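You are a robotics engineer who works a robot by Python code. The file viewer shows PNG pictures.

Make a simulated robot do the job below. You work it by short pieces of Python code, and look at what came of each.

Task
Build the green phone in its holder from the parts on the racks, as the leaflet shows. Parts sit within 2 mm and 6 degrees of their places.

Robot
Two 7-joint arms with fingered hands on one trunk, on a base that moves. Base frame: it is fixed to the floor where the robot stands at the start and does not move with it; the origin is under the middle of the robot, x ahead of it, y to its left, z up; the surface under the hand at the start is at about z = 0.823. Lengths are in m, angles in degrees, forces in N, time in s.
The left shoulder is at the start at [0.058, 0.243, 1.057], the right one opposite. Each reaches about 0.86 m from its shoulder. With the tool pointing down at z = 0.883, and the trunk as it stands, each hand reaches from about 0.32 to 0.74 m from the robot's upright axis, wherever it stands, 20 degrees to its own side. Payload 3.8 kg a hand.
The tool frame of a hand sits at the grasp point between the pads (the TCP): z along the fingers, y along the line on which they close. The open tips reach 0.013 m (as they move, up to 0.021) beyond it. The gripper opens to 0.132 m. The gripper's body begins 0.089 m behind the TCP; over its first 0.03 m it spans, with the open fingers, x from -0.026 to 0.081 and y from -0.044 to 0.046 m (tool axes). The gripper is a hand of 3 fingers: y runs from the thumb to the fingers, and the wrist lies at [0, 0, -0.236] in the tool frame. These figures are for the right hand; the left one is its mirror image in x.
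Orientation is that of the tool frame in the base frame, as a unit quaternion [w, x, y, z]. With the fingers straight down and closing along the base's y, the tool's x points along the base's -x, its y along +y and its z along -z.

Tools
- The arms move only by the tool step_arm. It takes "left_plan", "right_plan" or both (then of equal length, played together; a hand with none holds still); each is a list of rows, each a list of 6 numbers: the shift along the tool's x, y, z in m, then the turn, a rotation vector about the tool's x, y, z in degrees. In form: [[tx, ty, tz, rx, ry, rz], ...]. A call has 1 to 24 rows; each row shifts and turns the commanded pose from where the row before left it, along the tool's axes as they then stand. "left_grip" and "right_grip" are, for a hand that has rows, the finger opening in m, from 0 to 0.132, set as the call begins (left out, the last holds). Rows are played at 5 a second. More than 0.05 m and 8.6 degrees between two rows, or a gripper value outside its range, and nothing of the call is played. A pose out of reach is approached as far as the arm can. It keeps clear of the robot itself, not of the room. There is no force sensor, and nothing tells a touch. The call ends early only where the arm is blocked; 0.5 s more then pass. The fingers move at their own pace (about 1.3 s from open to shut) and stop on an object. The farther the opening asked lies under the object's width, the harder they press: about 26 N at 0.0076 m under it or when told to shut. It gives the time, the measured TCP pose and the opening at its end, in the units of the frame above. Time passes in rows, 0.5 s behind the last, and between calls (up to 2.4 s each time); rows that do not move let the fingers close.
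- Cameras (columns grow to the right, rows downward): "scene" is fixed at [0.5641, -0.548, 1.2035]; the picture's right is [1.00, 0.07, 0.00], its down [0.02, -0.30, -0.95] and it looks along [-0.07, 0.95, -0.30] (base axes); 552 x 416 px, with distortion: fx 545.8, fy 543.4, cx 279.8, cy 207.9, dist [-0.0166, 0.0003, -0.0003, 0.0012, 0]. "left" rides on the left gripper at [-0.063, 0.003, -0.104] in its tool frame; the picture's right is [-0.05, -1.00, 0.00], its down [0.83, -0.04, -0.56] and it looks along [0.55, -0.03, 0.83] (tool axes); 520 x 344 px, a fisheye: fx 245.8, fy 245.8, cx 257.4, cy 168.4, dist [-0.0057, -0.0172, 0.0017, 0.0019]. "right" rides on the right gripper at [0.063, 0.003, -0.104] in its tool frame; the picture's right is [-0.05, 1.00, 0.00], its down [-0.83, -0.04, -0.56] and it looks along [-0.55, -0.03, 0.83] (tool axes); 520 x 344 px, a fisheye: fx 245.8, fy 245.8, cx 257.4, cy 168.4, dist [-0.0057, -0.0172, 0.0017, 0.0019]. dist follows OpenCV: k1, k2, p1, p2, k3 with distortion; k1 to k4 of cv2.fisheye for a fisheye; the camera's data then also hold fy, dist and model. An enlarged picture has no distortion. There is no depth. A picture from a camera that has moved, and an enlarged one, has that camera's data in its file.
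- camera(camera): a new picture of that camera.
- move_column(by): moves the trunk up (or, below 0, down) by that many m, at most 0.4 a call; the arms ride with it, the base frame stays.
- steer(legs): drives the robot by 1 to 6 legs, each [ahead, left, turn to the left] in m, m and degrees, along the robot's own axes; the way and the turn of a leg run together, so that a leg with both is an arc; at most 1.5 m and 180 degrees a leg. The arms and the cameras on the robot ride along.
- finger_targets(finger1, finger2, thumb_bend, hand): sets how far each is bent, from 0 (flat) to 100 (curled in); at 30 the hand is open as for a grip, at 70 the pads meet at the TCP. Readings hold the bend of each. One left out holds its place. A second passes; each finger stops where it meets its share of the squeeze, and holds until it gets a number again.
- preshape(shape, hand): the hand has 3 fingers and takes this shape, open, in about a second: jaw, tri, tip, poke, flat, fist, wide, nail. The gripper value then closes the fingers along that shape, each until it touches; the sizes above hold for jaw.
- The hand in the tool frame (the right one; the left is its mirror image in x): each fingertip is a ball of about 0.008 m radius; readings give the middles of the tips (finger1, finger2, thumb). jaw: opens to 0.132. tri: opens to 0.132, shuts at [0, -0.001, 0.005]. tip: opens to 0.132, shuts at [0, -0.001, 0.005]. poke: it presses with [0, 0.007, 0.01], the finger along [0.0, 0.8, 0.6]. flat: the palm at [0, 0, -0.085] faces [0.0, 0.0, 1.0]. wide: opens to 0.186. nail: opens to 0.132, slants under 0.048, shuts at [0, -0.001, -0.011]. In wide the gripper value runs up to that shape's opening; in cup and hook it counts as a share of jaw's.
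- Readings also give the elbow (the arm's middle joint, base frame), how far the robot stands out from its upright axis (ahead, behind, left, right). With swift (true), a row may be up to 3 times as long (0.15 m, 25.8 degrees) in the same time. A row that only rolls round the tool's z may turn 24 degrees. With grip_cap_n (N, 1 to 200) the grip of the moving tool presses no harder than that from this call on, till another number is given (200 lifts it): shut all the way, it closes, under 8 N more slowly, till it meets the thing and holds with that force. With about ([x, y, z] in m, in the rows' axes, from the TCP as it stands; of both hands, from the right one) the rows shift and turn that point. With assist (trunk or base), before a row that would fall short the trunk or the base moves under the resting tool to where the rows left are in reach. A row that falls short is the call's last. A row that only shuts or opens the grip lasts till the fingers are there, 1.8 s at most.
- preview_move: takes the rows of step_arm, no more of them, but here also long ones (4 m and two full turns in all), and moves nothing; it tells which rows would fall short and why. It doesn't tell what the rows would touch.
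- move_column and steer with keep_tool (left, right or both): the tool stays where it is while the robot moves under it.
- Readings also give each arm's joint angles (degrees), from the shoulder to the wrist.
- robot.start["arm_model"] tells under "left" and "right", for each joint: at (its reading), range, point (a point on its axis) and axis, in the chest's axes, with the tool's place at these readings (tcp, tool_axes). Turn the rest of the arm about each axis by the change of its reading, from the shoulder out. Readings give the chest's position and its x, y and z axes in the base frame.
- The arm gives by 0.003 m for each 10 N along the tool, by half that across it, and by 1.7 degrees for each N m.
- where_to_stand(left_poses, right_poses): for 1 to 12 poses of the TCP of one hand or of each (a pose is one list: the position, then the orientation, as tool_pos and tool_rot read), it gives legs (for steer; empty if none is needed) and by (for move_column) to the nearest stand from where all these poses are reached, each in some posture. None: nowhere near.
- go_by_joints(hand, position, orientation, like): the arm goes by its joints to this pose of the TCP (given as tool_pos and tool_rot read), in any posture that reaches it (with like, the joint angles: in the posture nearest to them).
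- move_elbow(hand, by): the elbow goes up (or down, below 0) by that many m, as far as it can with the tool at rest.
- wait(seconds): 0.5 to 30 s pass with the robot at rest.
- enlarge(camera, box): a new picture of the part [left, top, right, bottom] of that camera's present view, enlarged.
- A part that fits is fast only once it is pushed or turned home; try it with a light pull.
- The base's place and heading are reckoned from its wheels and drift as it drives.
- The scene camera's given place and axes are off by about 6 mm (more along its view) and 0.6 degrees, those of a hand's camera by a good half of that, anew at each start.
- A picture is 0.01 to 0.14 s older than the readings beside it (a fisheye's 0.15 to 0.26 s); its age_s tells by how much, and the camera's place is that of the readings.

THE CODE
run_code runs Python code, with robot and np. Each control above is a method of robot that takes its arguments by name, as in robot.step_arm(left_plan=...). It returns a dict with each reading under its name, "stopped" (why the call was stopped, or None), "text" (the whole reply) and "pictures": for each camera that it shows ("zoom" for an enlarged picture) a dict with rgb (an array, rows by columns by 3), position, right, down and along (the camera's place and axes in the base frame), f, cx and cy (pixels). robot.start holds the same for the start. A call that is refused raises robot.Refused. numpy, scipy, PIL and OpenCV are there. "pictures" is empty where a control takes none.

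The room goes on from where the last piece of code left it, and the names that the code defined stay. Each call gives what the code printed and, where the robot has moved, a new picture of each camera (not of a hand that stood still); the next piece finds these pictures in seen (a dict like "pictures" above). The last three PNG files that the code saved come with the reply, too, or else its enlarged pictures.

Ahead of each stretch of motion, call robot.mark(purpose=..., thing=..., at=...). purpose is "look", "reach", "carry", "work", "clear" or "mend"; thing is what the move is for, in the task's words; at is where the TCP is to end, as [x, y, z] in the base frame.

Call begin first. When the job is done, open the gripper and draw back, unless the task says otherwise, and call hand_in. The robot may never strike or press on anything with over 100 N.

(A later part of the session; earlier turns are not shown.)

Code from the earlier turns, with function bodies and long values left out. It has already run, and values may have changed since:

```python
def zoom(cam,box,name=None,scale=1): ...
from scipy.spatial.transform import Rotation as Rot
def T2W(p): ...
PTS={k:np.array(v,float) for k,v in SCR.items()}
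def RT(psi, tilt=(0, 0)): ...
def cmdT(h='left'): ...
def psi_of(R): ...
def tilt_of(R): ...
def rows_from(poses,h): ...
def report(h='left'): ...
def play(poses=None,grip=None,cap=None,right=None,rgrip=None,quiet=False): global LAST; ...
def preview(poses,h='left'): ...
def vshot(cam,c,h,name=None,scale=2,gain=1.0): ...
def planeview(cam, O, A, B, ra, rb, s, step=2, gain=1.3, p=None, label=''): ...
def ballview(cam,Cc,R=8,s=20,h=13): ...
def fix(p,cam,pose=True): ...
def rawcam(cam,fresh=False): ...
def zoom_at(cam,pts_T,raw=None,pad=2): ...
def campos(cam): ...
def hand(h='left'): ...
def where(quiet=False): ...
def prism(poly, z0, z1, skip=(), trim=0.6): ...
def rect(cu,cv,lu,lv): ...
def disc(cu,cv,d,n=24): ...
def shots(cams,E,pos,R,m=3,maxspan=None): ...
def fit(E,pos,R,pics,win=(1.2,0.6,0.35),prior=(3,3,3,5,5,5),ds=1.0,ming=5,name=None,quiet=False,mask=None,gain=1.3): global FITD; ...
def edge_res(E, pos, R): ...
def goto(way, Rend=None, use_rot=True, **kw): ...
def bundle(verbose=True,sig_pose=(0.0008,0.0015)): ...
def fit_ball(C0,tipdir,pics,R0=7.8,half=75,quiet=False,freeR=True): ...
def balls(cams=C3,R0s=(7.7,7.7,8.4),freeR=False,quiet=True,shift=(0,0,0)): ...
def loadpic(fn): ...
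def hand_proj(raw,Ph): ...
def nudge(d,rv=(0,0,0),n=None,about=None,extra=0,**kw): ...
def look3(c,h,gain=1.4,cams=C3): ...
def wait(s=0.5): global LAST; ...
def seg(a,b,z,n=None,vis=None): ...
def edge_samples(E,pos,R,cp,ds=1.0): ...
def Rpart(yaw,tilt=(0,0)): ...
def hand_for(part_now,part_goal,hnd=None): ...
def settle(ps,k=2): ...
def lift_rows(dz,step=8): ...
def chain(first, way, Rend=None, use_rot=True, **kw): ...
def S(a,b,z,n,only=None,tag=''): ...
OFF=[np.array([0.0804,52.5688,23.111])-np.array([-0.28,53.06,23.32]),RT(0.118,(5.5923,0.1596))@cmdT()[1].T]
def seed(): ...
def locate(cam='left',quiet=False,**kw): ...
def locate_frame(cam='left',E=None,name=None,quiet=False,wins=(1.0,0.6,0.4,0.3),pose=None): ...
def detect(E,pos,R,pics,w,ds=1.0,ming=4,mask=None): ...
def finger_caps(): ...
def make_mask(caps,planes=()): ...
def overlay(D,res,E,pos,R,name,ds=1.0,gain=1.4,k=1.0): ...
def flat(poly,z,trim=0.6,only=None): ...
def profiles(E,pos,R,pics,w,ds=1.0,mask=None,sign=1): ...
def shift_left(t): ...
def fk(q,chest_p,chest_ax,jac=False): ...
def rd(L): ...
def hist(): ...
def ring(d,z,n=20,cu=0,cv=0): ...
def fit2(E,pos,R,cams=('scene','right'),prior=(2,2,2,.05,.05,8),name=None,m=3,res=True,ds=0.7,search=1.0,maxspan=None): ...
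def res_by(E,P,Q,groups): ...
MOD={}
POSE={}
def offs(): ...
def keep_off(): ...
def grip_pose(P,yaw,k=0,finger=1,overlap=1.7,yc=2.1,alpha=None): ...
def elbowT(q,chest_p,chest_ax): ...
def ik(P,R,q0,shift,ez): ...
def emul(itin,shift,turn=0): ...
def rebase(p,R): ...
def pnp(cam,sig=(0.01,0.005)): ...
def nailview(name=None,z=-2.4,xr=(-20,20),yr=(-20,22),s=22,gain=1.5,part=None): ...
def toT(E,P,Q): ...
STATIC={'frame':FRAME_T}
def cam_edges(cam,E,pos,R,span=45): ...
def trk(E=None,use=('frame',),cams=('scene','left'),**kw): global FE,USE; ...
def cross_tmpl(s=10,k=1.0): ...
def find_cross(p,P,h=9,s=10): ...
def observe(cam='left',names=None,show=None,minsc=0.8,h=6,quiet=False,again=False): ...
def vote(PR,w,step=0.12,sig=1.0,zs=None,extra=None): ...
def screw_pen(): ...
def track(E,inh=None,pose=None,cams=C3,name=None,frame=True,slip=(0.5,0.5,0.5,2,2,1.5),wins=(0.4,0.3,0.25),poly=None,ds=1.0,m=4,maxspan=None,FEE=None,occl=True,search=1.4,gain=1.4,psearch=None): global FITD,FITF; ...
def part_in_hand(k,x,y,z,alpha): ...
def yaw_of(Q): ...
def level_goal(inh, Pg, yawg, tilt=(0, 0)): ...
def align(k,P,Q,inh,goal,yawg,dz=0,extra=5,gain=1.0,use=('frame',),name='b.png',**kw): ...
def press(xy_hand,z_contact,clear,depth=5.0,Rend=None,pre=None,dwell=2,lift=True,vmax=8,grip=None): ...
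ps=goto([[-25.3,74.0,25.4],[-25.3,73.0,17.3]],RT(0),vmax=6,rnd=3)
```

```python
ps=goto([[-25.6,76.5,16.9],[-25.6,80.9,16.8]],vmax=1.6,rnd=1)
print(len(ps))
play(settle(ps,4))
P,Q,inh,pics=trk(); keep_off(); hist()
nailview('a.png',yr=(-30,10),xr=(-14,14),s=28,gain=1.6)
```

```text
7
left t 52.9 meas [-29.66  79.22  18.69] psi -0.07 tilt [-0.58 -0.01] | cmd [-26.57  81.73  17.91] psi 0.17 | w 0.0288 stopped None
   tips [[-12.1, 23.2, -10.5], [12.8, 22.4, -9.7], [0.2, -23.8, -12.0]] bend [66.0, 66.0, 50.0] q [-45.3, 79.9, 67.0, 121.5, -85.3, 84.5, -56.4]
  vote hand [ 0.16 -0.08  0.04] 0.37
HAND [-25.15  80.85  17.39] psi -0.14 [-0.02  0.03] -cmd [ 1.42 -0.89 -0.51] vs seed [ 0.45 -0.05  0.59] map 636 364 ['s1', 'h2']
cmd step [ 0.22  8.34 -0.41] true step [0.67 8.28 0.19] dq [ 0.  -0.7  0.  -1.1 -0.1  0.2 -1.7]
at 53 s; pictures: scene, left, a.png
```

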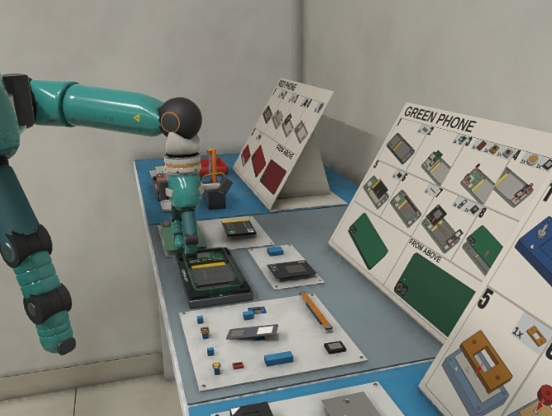

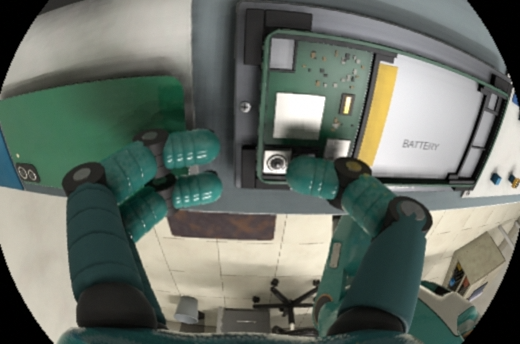

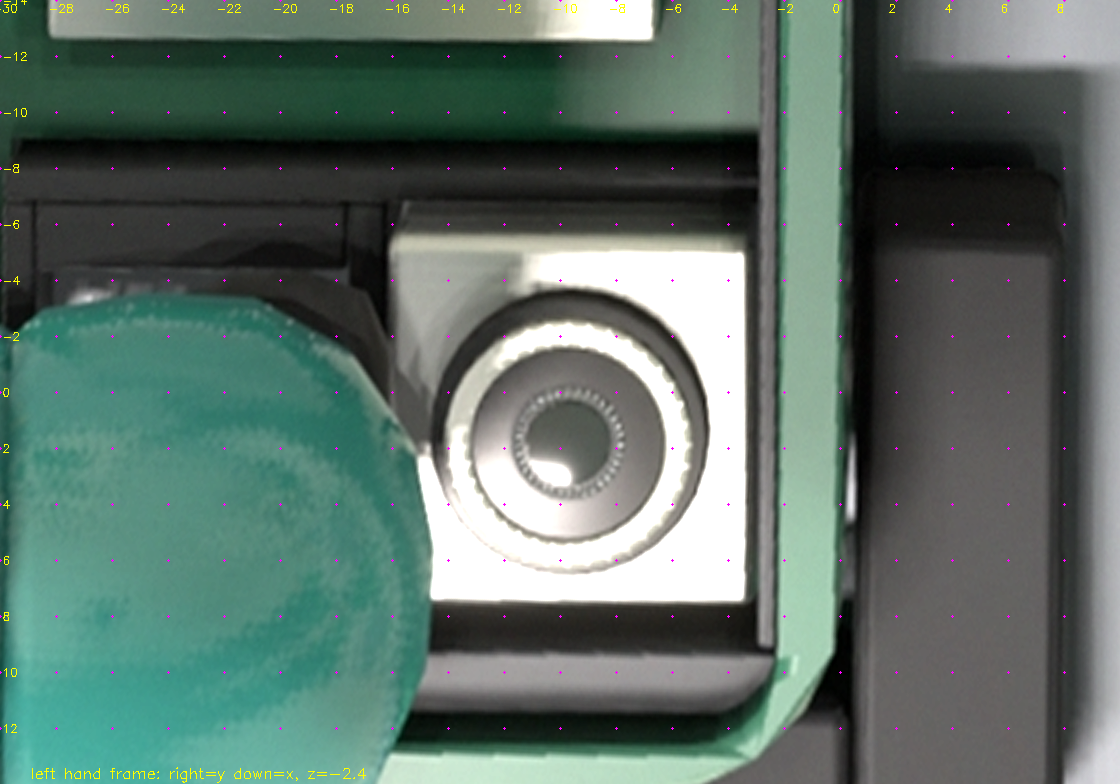

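```python
P,Q,inh,pics=trk(MOD['cam1t'],pose=(np.array([-25.5,71.2,20.4]),np.eye(3)),cams=['left'],slip=(1,1,0.5,3,3,5),name='b.png',occl=True,search=0.6)
print(POSE)
for k in MOD: print(k,len(MOD[k]),MOD[k][0])
```

```text
vote hand [0.12 0.   0.  ] 0.44  vote part [-0.6   0.12  0.  ] 0.61
PART [-26.02  71.35  20.37] yaw -0.10 tilt [ 0.53 -0.3 ] [('left', 73, 70)] slip [-0.52  0.15 -0.03  0.53 -0.3  -0.1 ] in hand [ 0.85 -9.52 -3.01]
HAND [-25.15  80.86  17.35] psi -0.14 [-0.04 -0.02] -cmd [ 1.43 -0.88 -0.55] vs seed [ 0.    0.01 -0.04] map 641 366 ['s1', 'h2']
{'cam1': (array([  -6.6555, -135.2029,    6.771 ]), array([[ 0.9946,  0.1035, -0.0002],
       [-0.1035,  0.9946, -0.0001],
       [ 0.0001,  0.0001,  1.    ]])), 'cam2': (array([ -39.7444, -182.1214,   15.753 ]), array([[ 1.    , -0.005 ,  0.0001],
       [ 0.005 ,  1.    , -0.0003],
       [-0.0001,  0.0003,  1.    ]])), 'ear': (array([ -12.8088, -259.8994,    6.6144]), array([[ 0.9999,  0.016 ,  0.0001],
       [-0.016 ,  0.9999,  0.0002],
       [-0.0001, -0.0002,  1.    ]])), 'motor': (array([ -39.6079, -266.1139,   15.3594]), array([[ 1.,  0.,  0.],
       [ 0.,  1., -0.],
       [-0.,  0.,  1.]])), 'spk': (array([ 113.5714, -257.6229,    7.4996]), array([[ 0.9998,  0.0214,  0.001 ],
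       [-0.0214,  0.9998, -0.0009],
       [-0.001 ,  0.0008,  1.    ]]))}
cam1 24 {'a': array([ 6.35, -5.35]), 'b': array([6.35, 5.35]), 'n': array([ 1., -0.,  0.]), 'z0': -3.9, 'z1': 0}
cam2 24 {'a': array([ 5.2, -4.2]), 'b': array([5.2, 4.2]), 'n': array([ 1., -0.,  0.]), 'z0': -3.9, 'z1': 0}
ear 8 {'a': array([ 6.2 , -3.55]), 'b': array([6.2 , 3.55]), 'n': array([ 1., -0.,  0.]), 'z0': -3.3, 'z1': 0}
motor 40 {'a': array([4.9947, 0.2963]), 'b': array([4.8418, 1.2617]), 'n': array([0.9877, 0.1564, 0.    ]), 'z0': -3.0, 'z1': 0}
spk 8 {'a': array([11.8 , -8.25]), 'b': array([11.8 ,  8.25]), 'n': array([ 1., -0.,  0.]), 'z0': -4.3, 'z1': 0}
cam1t 44 {'a': array([ 6.2, -5.2]), 'b': array([6.2, 5.2]), 'n': array([ 1., -0.,  0.]), 'z0': 0, 'z1': 0, 'only': None}
at 53 s; pictures: b.png
```

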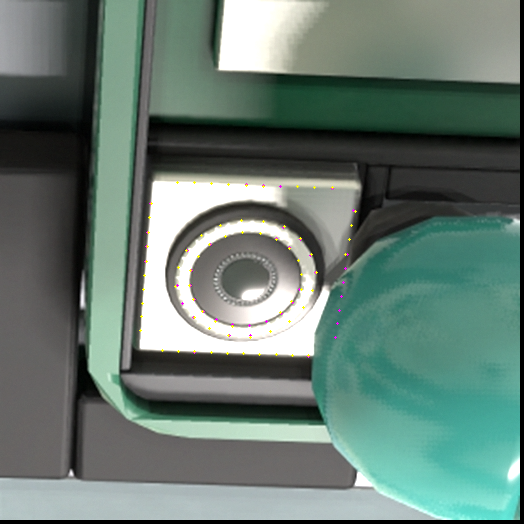

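```python
robot.mark(purpose='work',thing='grey camera',at=T2W([-25.5,88.2,15.6]).tolist())
def rowsT(pts,R=None):
    d,dR=offs(); Rc=cmdT()[1] if R is None else dR.T@R
    return [(np.array(p,float)-d,Rc) for p in pts]
ps=rowsT([[-25.2,79.3,17.5],[-25.3,79.0,19.3],[-25.4,79.6,21.0],[-25.5,84.0,21.3],[-25.5,88.0,20.8],[-25.5,88.2,19.6],[-25.5,88.2,18.2],[-25.5,88.2,16.8],[-25.5,88.2,15.5],[-25.5,88.2,15.5]])
play(ps)
P,Q,inh,pics=trk(); hist()
nailview('a.png',yr=(-30,10),xr=(-14,14),s=28,gain=1.6)
```

```text
left t 55.0 meas [-28.59  87.16  18.29] psi -0.07 tilt [-0.72 -0.1 ] | cmd [-26.92  89.09  16.01] psi 0.17 | w 0.0299 stopped None
   tips [[-12.1, 23.2, -10.5], [12.8, 22.4, -9.7], [-0.1, -22.6, -13.2]] bend [66.0, 66.0, 50.0] q [-45.2, 79.1, 66.9, 120.8, -85.4, 84.7, -58.0]
  vote hand [ 0.04 -0.08  0.04] 0.38
HAND [-25.84  88.21  17.41] psi -0.18 [-0.06  0.04] -cmd [ 1.08 -0.88  1.4 ] vs seed [-0.34  0.01  1.91] map 698 413 ['s1', 'h2']
cmd step [-0.35  7.35 -1.89] true step [-0.69  7.36  0.02] dq [ 0.1 -0.8 -0.1 -0.7 -0.1  0.2 -1.6]
at 55 s; pictures: scene, left, a.png
```

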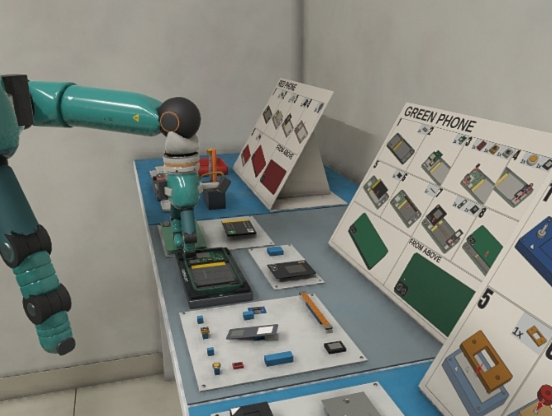

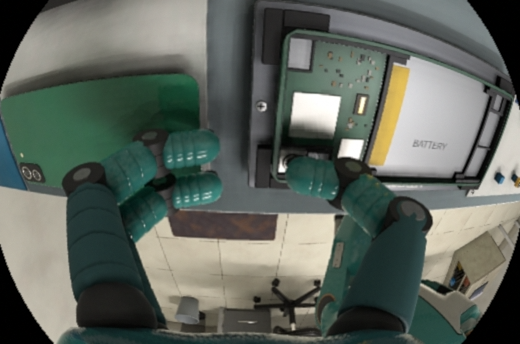

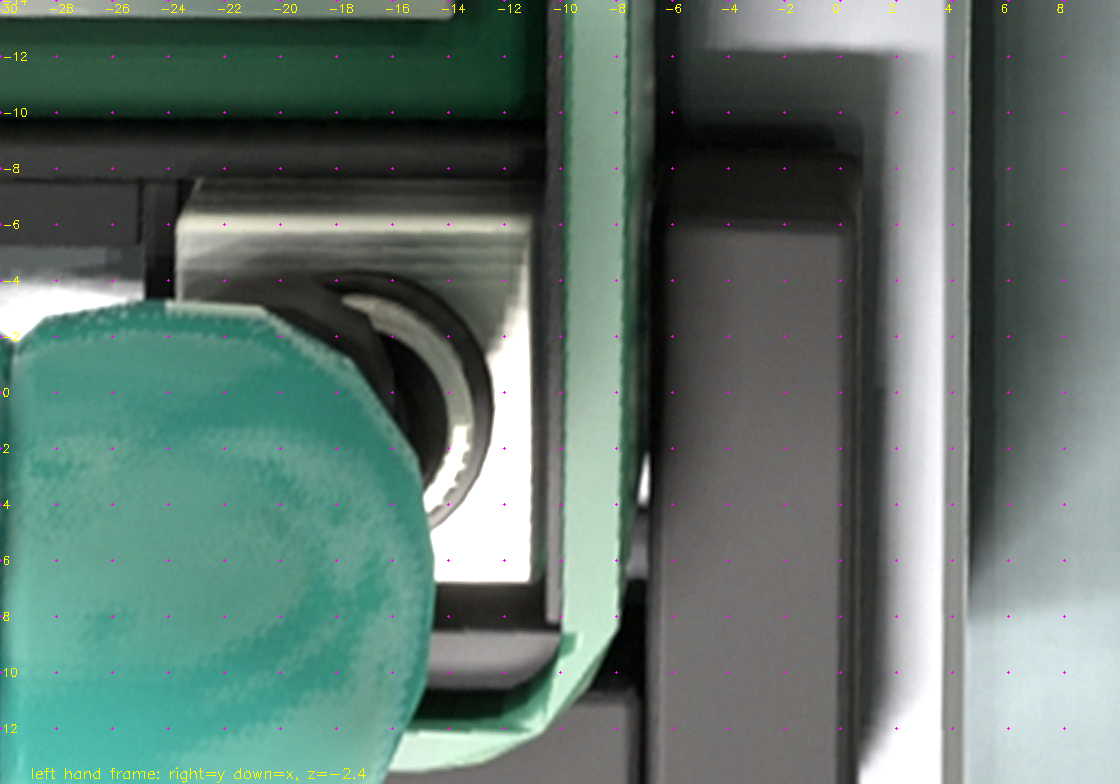

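```python
P,Q,inh,pics=trk(MOD['cam1t'],pose=(np.array([-26.0,71.3,20.4]),np.eye(3)),cams=['left'],slip=(1,1,0.5,3,3,5),occl=True,search=0.4)
del STATIC['cam1']
def grip_pose2(P,yaw,xc,alpha,overlap=1.3,yc=1.4,k=0):
    R=RT(yaw+alpha+90*k); return np.array(P)+[0,0,-overlap]-R@np.array([xc,yc,-2.4]),R
Pc,Qc=POSE['cam2']
G,RG=grip_pose2(Pc,yaw_of(Qc),8.1,-9)
print(G,psi_of(RG))
robot.mark(purpose='reach',thing='gold camera',at=T2W(G).tolist())
c,Rc=cmdT()
ps=[(c+[0,0,3],Rc),(c+[0,0,9],Rc)]
ps=chain(ps,[[-26,86,36],[G[0],G[1]+5,34],G+[0,0,3.5]],RG,vmax=40,rnd=12,rot_span=(0.1,0.8))
print(len(ps),preview(ps))
for p_,R_ in ps: print((p_+OFF[0]).round(1))
```

```text
vote hand [ 0.08 -0.16 -0.04] 0.47  vote part [-0.16 -0.28 -0.16] 0.62
PART [-26.    71.06  20.51] yaw -0.13 tilt [-0.56  0.16] [('left', 33, 29)] slip [-0.   -0.24  0.11 -0.56  0.16 -0.13] in hand [  0.11 -17.15  -3.08]
HAND [-25.84  88.21  17.41] psi -0.18 [-0.06  0.04] -cmd [ 1.08 -0.88  1.4 ] vs seed [-0.34  0.01  1.91] map 695 411 ['s1', 'h2']
[ -31.95   -184.7326   12.053 ] -8.714761367688453
12 every row is in reach
left fingertips at the last pose, as now bent (base frame): [[0.431, 0.093, 0.851], [0.408, 0.088, 0.85], [0.429, 0.045, 0.854]]
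[-25.5  88.2  18.5]
[-25.5  88.2  24.5]
[-26.2  76.6  35.8]
[-26.8  51.   35.7]
[-27.5  20.1  35.5]
[-28.2 -14.2  35.2]
[-29.1 -50.4  35. ]
[-29.9 -86.5  34.7]
[ -30.6 -120.8   34.4]
[ -31.3 -151.7   34.2]
[ -31.9 -177.    31.9]
[ -32.  -184.7   15.6]
at 55 s; pictures: scene, 1299_zoom.png, 1300_zoom.png, 1301_zoom.png
```

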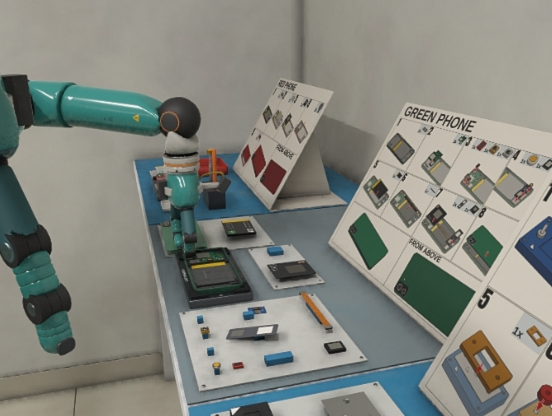

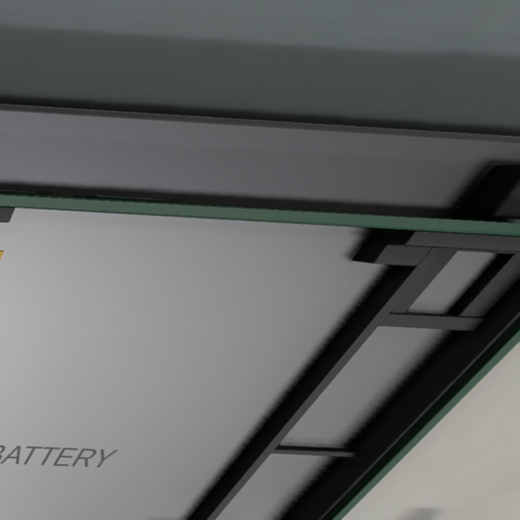

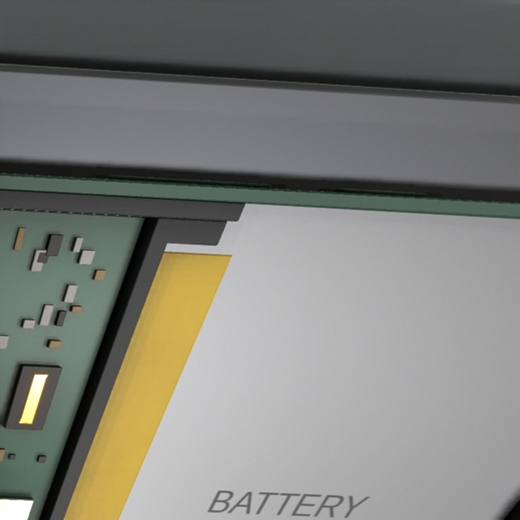

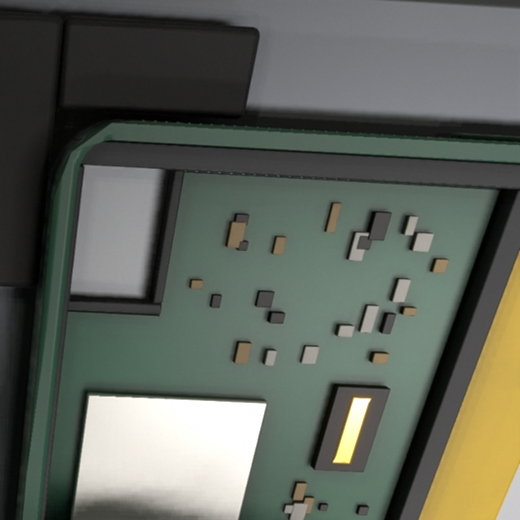

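```python
robot.mark(purpose='clear',thing='grey camera',at=T2W([-25.5,88.2,26]).tolist())
c,Rc=cmdT()
play([(c+[0,0,3],Rc),(c+[0,0,10],Rc)],quiet=True)
vshot('scene',(-25,68,19),(16,16,6),'a.png',gain=1.4)
```

```text
at 56 s; pictures: scene, left, a.png
```

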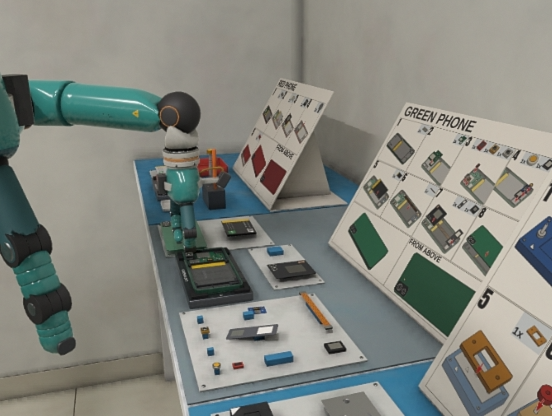

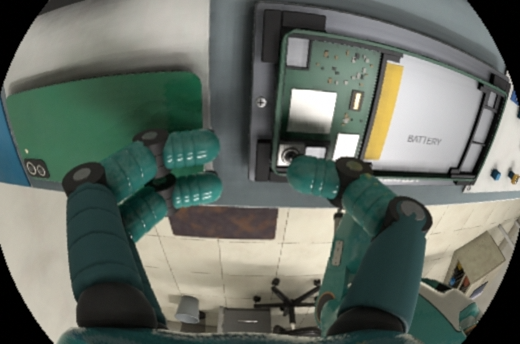

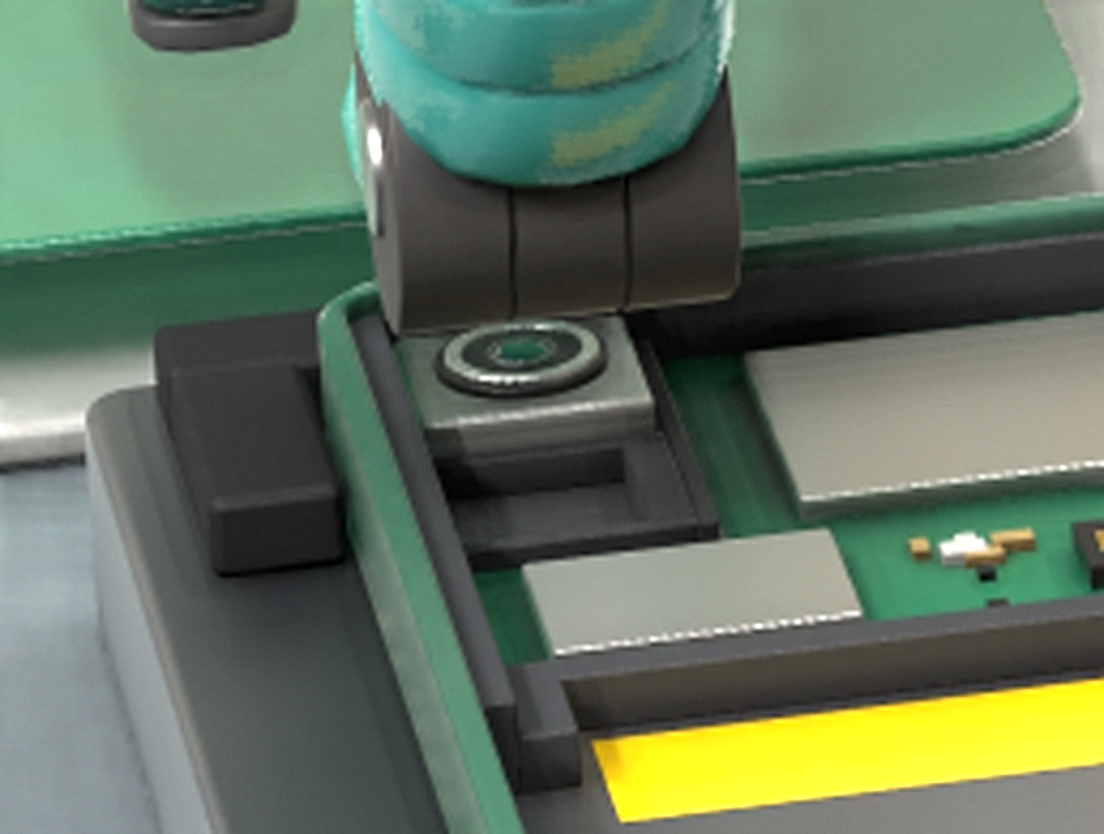

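```python
robot.mark(purpose='reach',thing='gold camera',at=T2W(G).tolist())
ps=goto([[-26,80,34],[G[0],G[1]+14,32],G+[0,0,10]],RG,vmax=42,rnd=14,rot_span=(0.1,0.8))
ps=chain(ps,[G+[0,0,4.0]],n=2)
print(len(ps)); play(settle(ps,4),grip=10,cap=4)
P,Q,inh,pics=trk(MOD['cam2'],pose=POSE['cam2'],use=['frame','ear','motor','spk'],slip=(0.3,0.3,0.1,.1,.1,1),name='b.png',ds=0.5); keep_off(); hist()
nailview('a.png',yr=(-16,18),xr=(-12,22),s=26,gain=1.5)
```

```text
11
left t 58.9 meas [ -35.34 -184.9    19.29] psi -8.17 tilt [0. 0.] | cmd [ -33.37 -183.85   16.57] psi -8.40 | w 0.0104 stopped None
   tips [[-12.5, 13.0, -10.7], [11.9, 12.7, -11.6], [-0.1, -14.0, -11.8]] bend [72.0, 72.0, 57.0] q [-42.0, 123.7, 69.0, 131.0, -79.2, 71.7, -14.6]
  vote hand [0.64 0.76 1.  ] 0.19  vote part [ 0.88  0.28 -0.32] 0.47
PART [ -38.59 -181.96   15.75] yaw -0.30 tilt [ 0.   -0.02] [('left', 79, 69)] slip [ 1.16  0.16  0.   -0.01 -0.02 -0.59] in hand [6.49 0.59 1.53]
HAND [ -32.26 -183.54   17.28] psi -8.79 [0.09 0.01] -cmd [1.11 0.3  0.72] vs seed [-0.31  1.19  1.23] map 255 196 ['s2']
cmd step [  -6.45 -272.93    0.55] true step [  -6.42 -271.75   -0.13] dq [  3.2  44.6   2.1  10.2   6.2 -13.   43.4]
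at 59 s; pictures: scene, left, b.png, a.png
```

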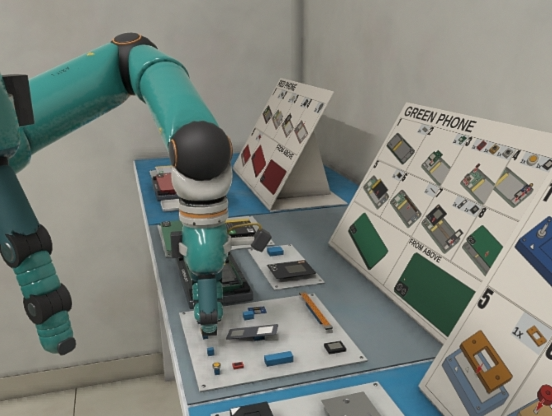

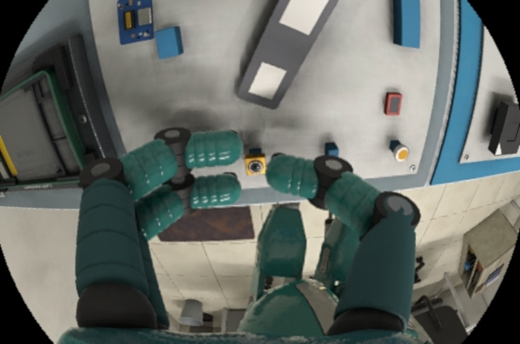

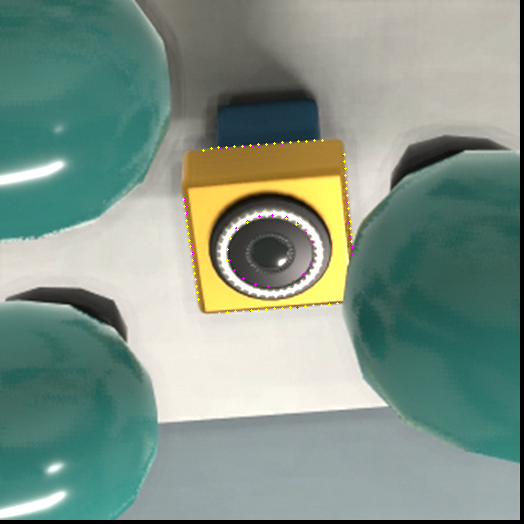

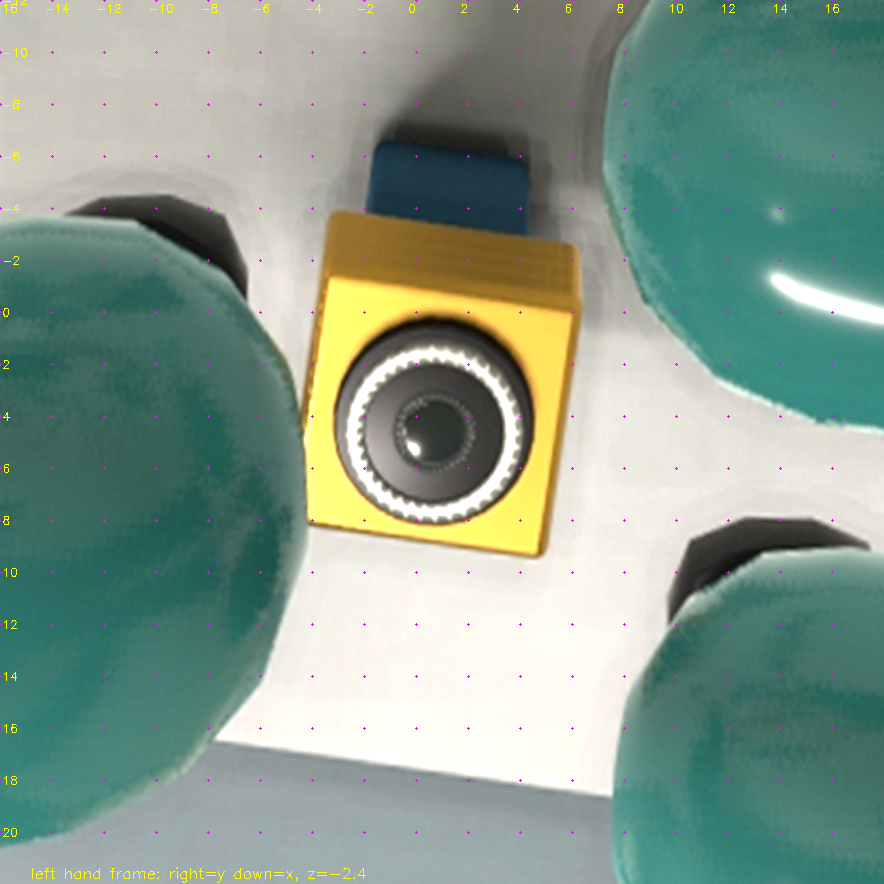

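```python
print(PTS)
vshot('scene',(-36,-184,16),(18,18,10),'a.png',gain=1.4)
vshot('right',(-36,-184,16),(24,24,14),'b.png',gain=1.4)
```

```text
{'s1': array([ -58.8377, -108.1315,    4.    ]), 's2': array([ -58.5105, -286.1688,    4.0001]), 's3': array([ 137.4577, -285.8375,    4.0001]), 's4': array([ 137.1578, -107.8235,    4.    ]), 'm1': array([ 93.0952, -63.8772,   3.9998]), 'm2': array([167.1026, -63.7085,   3.9998]), 'm3': array([166.8058,  99.2736,   4.0001]), 'm4': array([92.8154, 99.1386,  4.    ]), 'b1': array([-57.2002, 120.9037,   3.9999]), 'b2': array([136.7754, 121.2109,   4.    ]), 'b3': array([136.501 , 289.2611,   4.0002]), 'b4': array([-57.5538, 289.0558,   4.    ]), 'h1': array([  0.154 , -88.0199,  15.1852]), 'h2': array([-0.154 , 88.0199, 15.185 ])}
at 59 s; pictures: a.png, b.png
```

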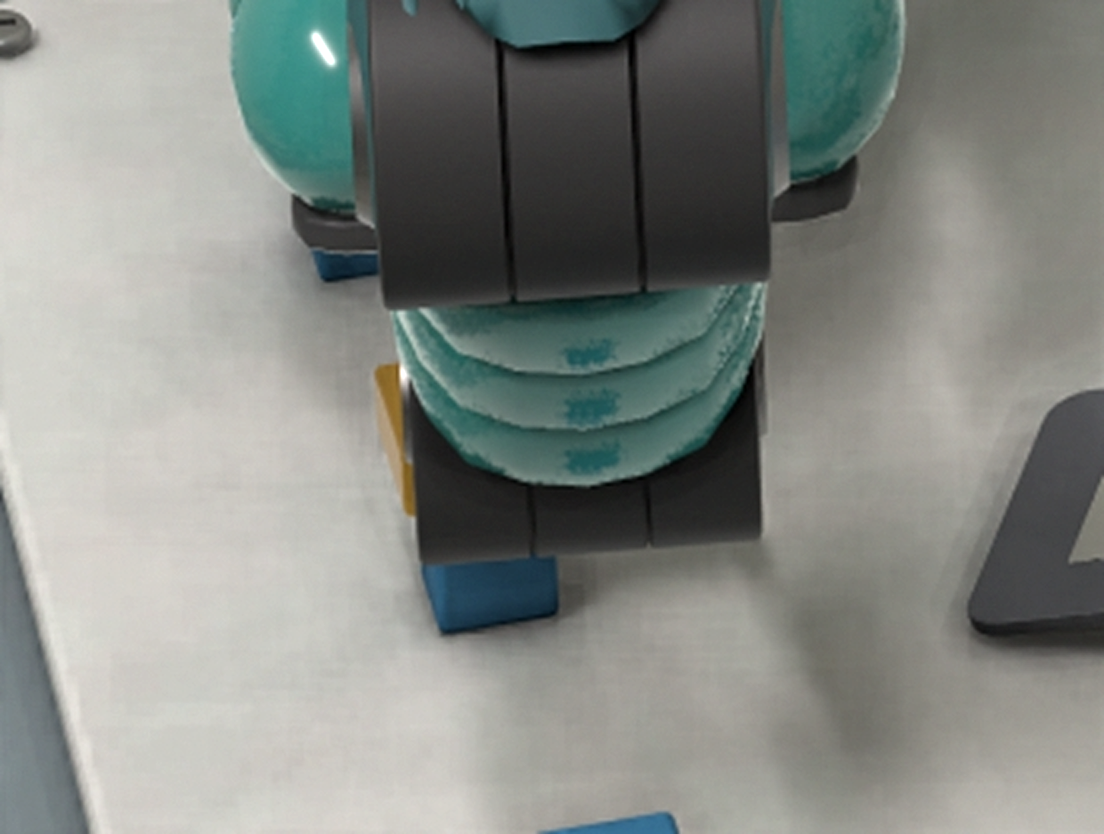

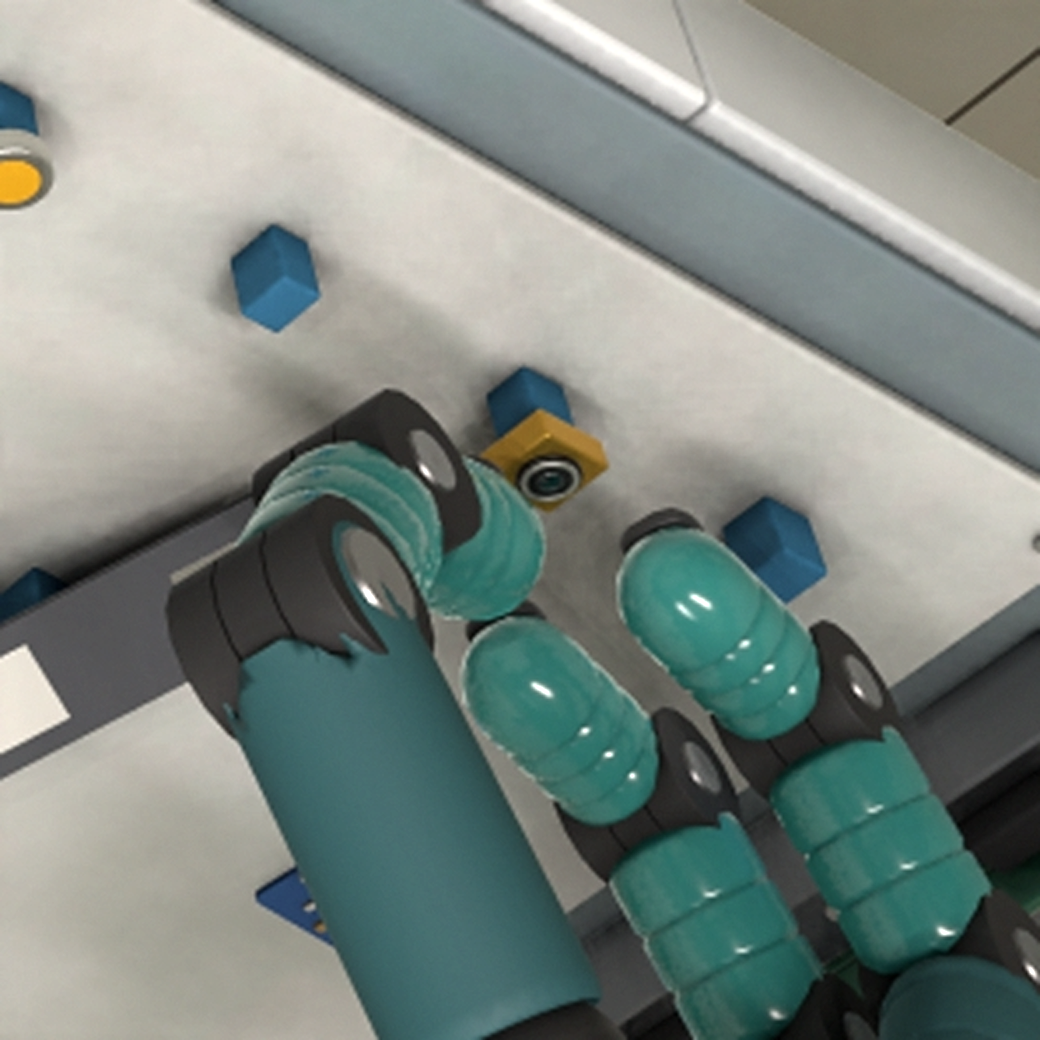

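```python
observe('left',again=True,show='a.png')
trk(use=['frame','ear','motor','spk','cam2'],search=1.6); keep_off()
DF,rf=FITF
for d,r in zip(DF,rf): print(np.mean(d[1],0).round(0),len(r),'med',np.median(r).round(2),'mad',np.median(np.abs(r)).round(2))
P,Q,inh,pics=trk(MOD['cam2'],pose=POSE['cam2'],use=['frame','ear','motor','spk'],slip=(0.3,0.3,0.1,.1,.1,1),name='b.png',ds=0.5); keep_off()
```

```text
left []
  vote hand [-0.04  0.08 -0.04] 0.21
HAND [ -32.27 -183.55   17.28] psi -8.78 [0.1  0.01] -cmd [1.1  0.29 0.72] vs seed [-0.01 -0.01 -0.  ] map 282 192 ['s2']
[-22. -60.  21.] 124 med 0.07 mad 0.08
[-36. -29.  23.] 10 med 0.05 mad 0.05
[-19.  26.  19.] 74 med -0.03 mad 0.06
[ -13. -259.    5.] 29 med -0.02 mad 0.09
[ -40. -266.   15.] 19 med -0.0 mad 0.18
[ -40. -182.   16.] 26 med 0.05 mad 0.14
  vote hand [-0.08  0.04 -0.08] 0.21  vote part [ 0.88  0.16 -0.32] 0.47
PART [ -38.61 -181.98   15.76] yaw -0.41 tilt [-0.   -0.02] [('left', 78, 67)] slip [ 1.13  0.14  0.   -0.02 -0.02 -0.7 ] in hand [6.49 0.6  1.52]
HAND [ -32.29 -183.56   17.27] psi -8.79 [0.1  0.01] -cmd [1.08 0.28 0.71] vs seed [-0.02 -0.01 -0.01] map 254 195 ['s2']
at 59 s; pictures: a.png, b.png
```

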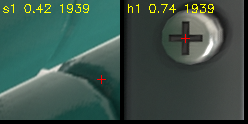

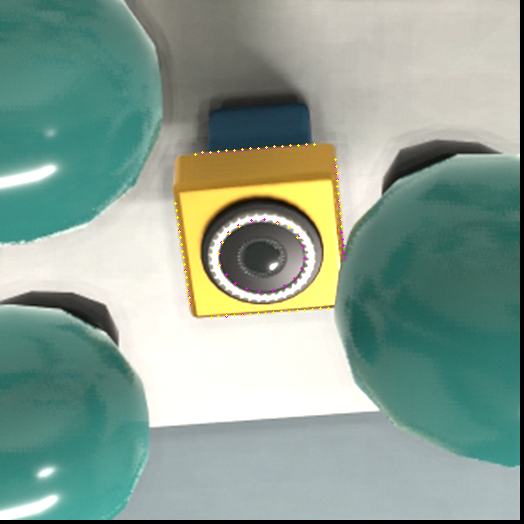

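```python
observe('left',again=True,show='a.png',minsc=0.7)
locate('left'); keep_off()
trk(use=['frame','ear','motor','spk','cam2'],search=0.6); keep_off()
DF,rf=FITF
for d,r in zip(DF,rf): print(np.mean(d[1],0).round(0),len(r),'med',np.median(r).round(2),'mad',np.median(np.abs(r)).round(2))
P,Q,inh,pics=trk(MOD['cam2'],pose=POSE['cam2'],use=['frame','ear','motor','spk'],slip=(0.3,0.3,0.1,.1,.1,1),name='b.png',ds=0.5,search=0.6); keep_off()
```

```text
left [('h1', [2.16, -0.16])]
left located by ['s2', 'h1'] res [0.01 0.01] vs seed [ 0.01 -0.06  0.53] [0.42 0.93 0.82]
  vote hand [0. 0. 0.] 0.28
HAND [ -33.53 -183.68   17.1 ] psi -8.28 [ 0.14 -0.1 ] -cmd [-0.16  0.17  0.53] vs seed [ 0.05  0.28 -0.02] map 422 308 ['s2', 'h1']
[-22. -61.  21.] 131 med 0.09 mad 0.09
[-36. -21.  23.] 33 med 0.15 mad 0.15
[-26.  23.  20.] 116 med 0.03 mad 0.04
[ -13. -260.    6.] 56 med -0.02 mad 0.09
[ -40. -266.   15.] 40 med 0.01 mad 0.05
[ -40. -182.   15.] 46 med 0.01 mad 0.05
  vote hand [0. 0. 0.] 0.38  vote part [ 0.24 -0.12  0.36] 0.63
PART [ -39.71 -182.17   15.79] yaw 0.12 tilt [ 0.02 -0.02] [('left', 75, 66)] slip [ 0.03 -0.05  0.03 -0.   -0.02 -0.16] in hand [6.33 0.6  1.3 ]
HAND [ -33.54 -183.68   17.1 ] psi -8.28 [ 0.13 -0.16] -cmd [-0.17  0.16  0.53] vs seed [-0.01 -0.01 -0.  ] map 378 273 ['s2', 'h1']
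at 59 s; pictures: a.png, b.png
```

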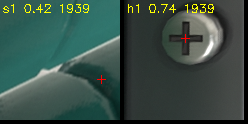

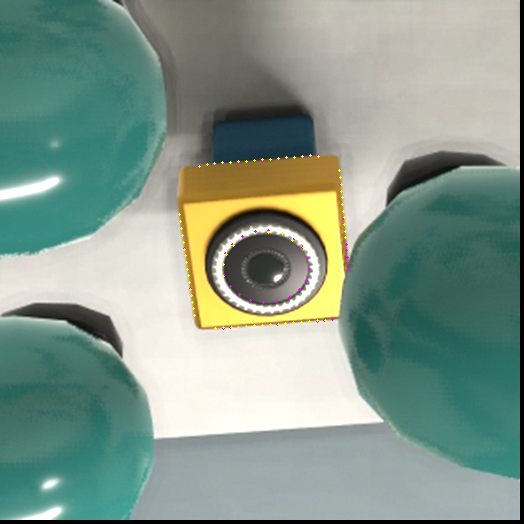

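```python
observe.__defaults__=('left',None,None,0.7,6,False,False)
G,RG=grip_pose2(P,0.1,8.1,-9,yc=1.5); G[2]=15.75-1.3-2.4
ps=goto([G+[0,0,3.2],G],RG,n=2,ease=False,rnd=1)
play(settle(ps,4),quiet=True)
P,Q,inh,pics=trk(MOD['cam2'],pose=POSE['cam2'],use=['frame','ear','motor','spk'],slip=(0.3,0.3,0.1,.1,.1,1),ds=0.5,search=0.8); keep_off(); hist(); print(G)
nailview('a.png',yr=(-16,18),xr=(-12,22),s=26,gain=1.5)
vshot('right',(-38,-182,16),(14,14,8),'b.png',gain=1.4)
```

```text
vote hand [-0.08 -0.08 -0.08] 0.38  vote part [-0.08  0.16  0.76] 0.46
PART [ -39.96 -181.95   16.3 ] yaw 0.15 tilt [ 0.05 -0.02] [('scene', 9, 9), ('left', 80, 71)] slip [-0.21  0.17  0.55  0.03 -0.02 -0.14] in hand [ 7.77  2.3  -3.46]
HAND [ -32.64 -185.44   12.85] psi -8.95 [-0.01 -0.04] -cmd [-0.86 -0.37  1.33] vs seed [-0.7  -0.53  0.8 ] map 243 166 ['s2']
cmd step [ 1.6  -1.22 -5.05] true step [-0.38 -1.9  -4.44] dq [-0.6  0.4 -0.6 -0.3 -0.5 -1.3 -1. ]
[ -31.9428 -184.906    12.05  ]
at 60 s; pictures: scene, left, a.png, b.png
```

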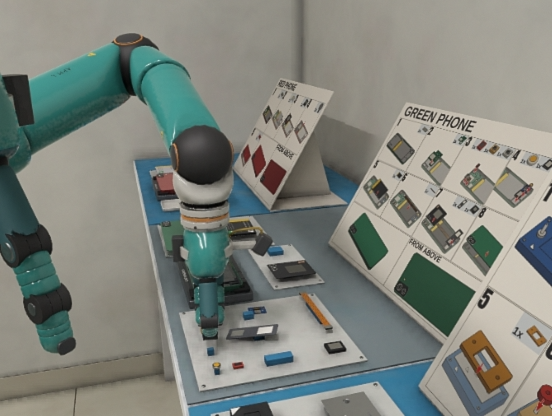

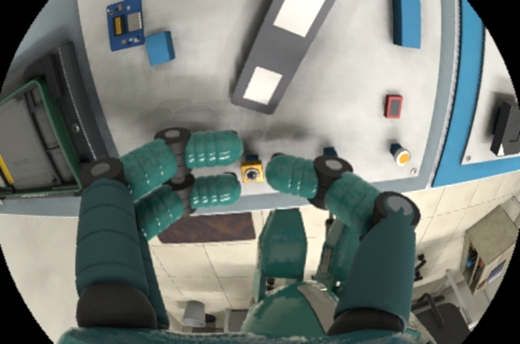

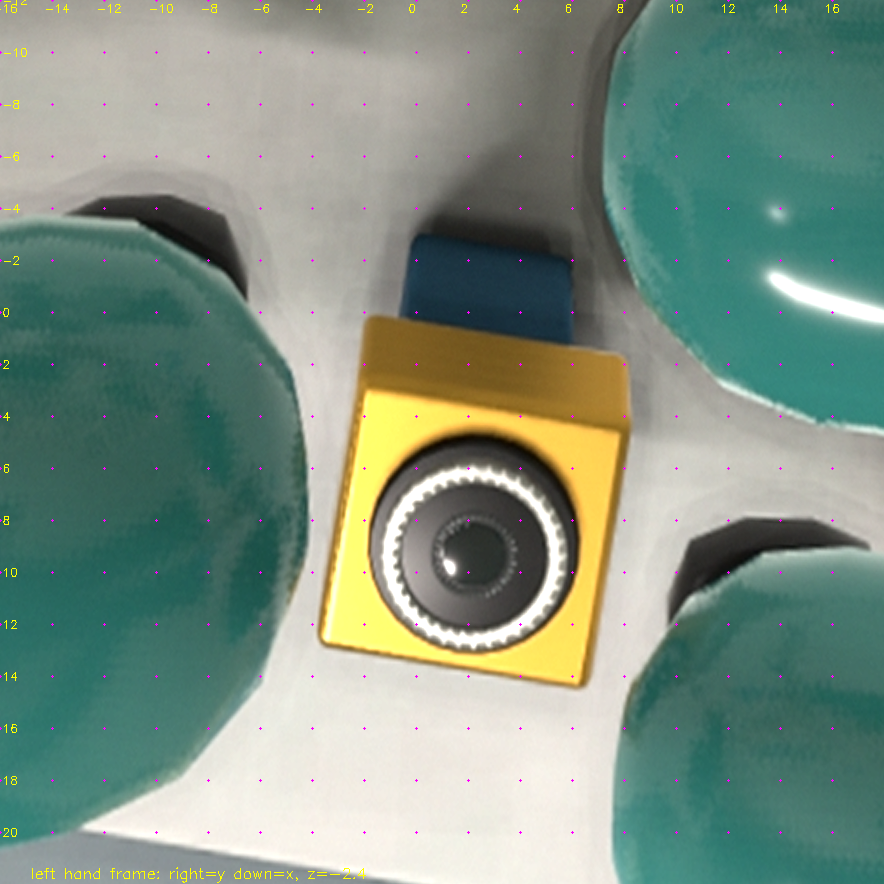

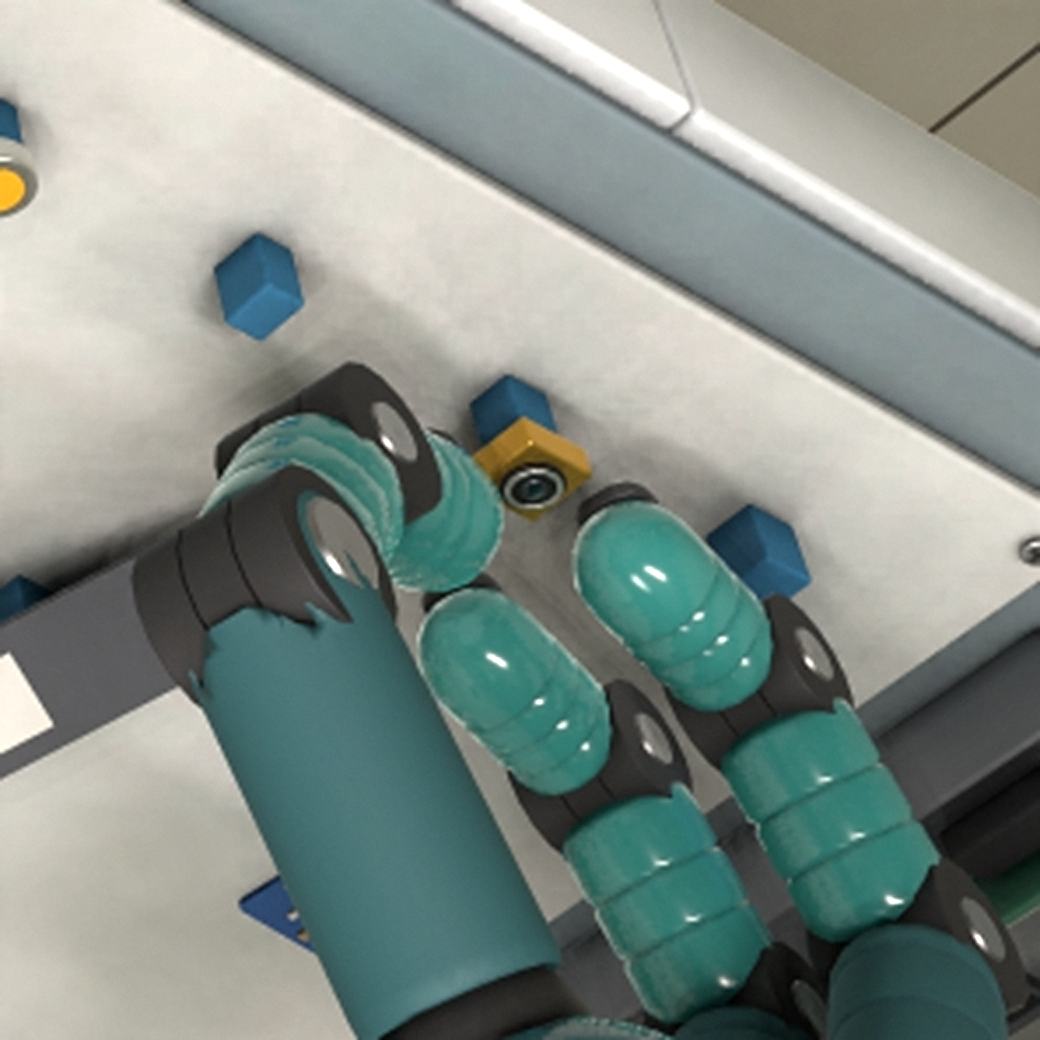

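```python
observe('left',again=True,show='a.png',minsc=0.55)
locate('left'); keep_off()
trk(use=['frame','ear','motor','spk','cam2'],search=0.6); keep_off()
DF,rf=FITF
for d,r in zip(DF,rf): print(np.mean(d[1],0).round(0),len(r),'med',np.median(r).round(2),'mad',np.median(np.abs(r)).round(2))
P,Q,inh,pics=trk(MOD['cam2'],pose=POSE['cam2'],use=['frame','ear','motor','spk'],slip=(0.1,0.1,0.05,.1,.1,1),name='b.png',ds=0.5,search=0.3); keep_off()
```

```text
left [('h1', [-0.65, 1.74])]
left located by ['s2', 'h1'] res [0.01 0.01] vs seed [ 0.01 -0.01 -0.25] [ 0.44 -0.49  0.67]
  vote hand [ 0.    0.   -0.12] 0.35
HAND [ -32.59 -185.65   12.01] psi -9.12 [-0.35 -0.07] -cmd [-0.82 -0.58  0.49] vs seed [ 0.08  0.29 -0.02] map 309 211 ['s2', 'h1']
[-22. -62.  21.] 138 med 0.08 mad 0.08
[-36. -21.  23.] 27 med 0.14 mad 0.19
[ -13. -260.    6.] 56 med -0.01 mad 0.09
[ -40. -266.   15.] 39 med 0.02 mad 0.04
[ -40. -182.   15.] 49 med 0.01 mad 0.05
  vote hand [-0.06 -0.06 -0.06] 0.44  vote part [ 0.06 -0.18  0.06] 0.58
PART [ -39.74 -182.14   15.73] yaw 0.09 tilt [ 0.04 -0.02] [('scene', 3, 3), ('left', 81, 70)] slip [ 0.   -0.02 -0.02  0.02 -0.03 -0.2 ] in hand [ 7.6   2.29 -3.75]
HAND [ -32.59 -185.63   12.02] psi -9.10 [-0.37 -0.1 ] -cmd [-0.82 -0.56  0.5 ] vs seed [0.   0.02 0.01] map 260 164 ['s2', 'h1']
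at 60 s; pictures: a.png, b.png
```

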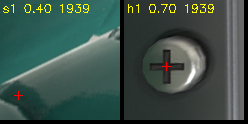

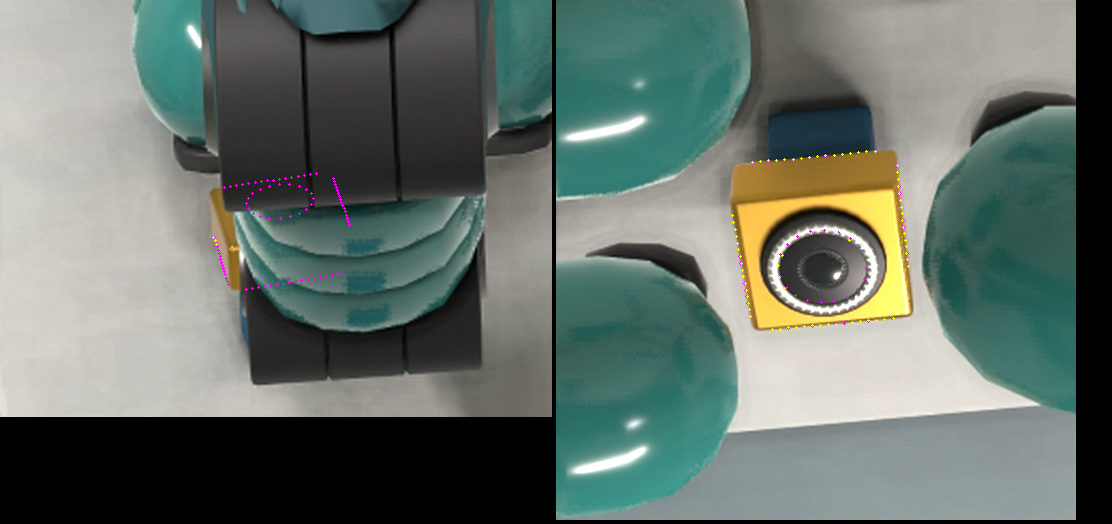

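```python
observe.__defaults__=('left',None,None,0.62,6,False,False)
nudge([0.7,0.6,0],n=1,extra=5,grip=0,cap=4)
P,Q,inh,pics=trk(MOD['cam2'],pose=POSE['cam2'],use=['frame','ear','motor','spk'],slip=(0.6,0.6,0.05,2,2,4),name='b.png',ds=0.5,search=0.8,occl=False,cams=['left']); keep_off(); hist()
nailview('a.png',yr=(-16,18),xr=(-12,22),s=26,gain=1.5)
vshot('right',(-38,-182,16),(14,14,8),'c.png',gain=1.4)
```

```text
left t 62.2 meas [ -35.15 -186.37   12.79] psi -8.98 tilt [-0.5   0.37] | cmd [ -31.08 -184.47   11.52] psi -9.02 | w 0.0009 stopped None
   tips [[-12.2, 6.5, -12.1], [12.9, 10.6, -10.5], [0.1, -10.5, -12.2]] bend [76.0, 74.0, 87.0] q [-42.5, 123.9, 68.4, 130.7, -79.7, 70.5, -15.8]
  vote hand [0.04 0.04 0.04] 0.37  vote part [-0.08 -0.56 -0.2 ] 0.16
PART [ -39.65 -182.6    15.75] yaw 0.23 tilt [-1.21 -0.89] [('left', 42, 26)] slip [ 0.09 -0.48 -0.   -1.22 -0.89 -0.07] in hand [ 7.61  0.95 -3.3 ]
HAND [ -32.28 -184.76   12.48] psi -9.11 [-0.39 -0.13] -cmd [-1.21 -0.29  0.97] vs seed [-0.39  0.27  0.46] map 256 170 ['s2', 'h1']
cmd step [0.7 0.6 0. ] true step [ 0.35  0.68 -0.36] dq [ 0.1 -0.2  0.   0.   0.   0.1 -0.2]
at 62 s; pictures: scene, left, b.png, a.png, c.png
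```

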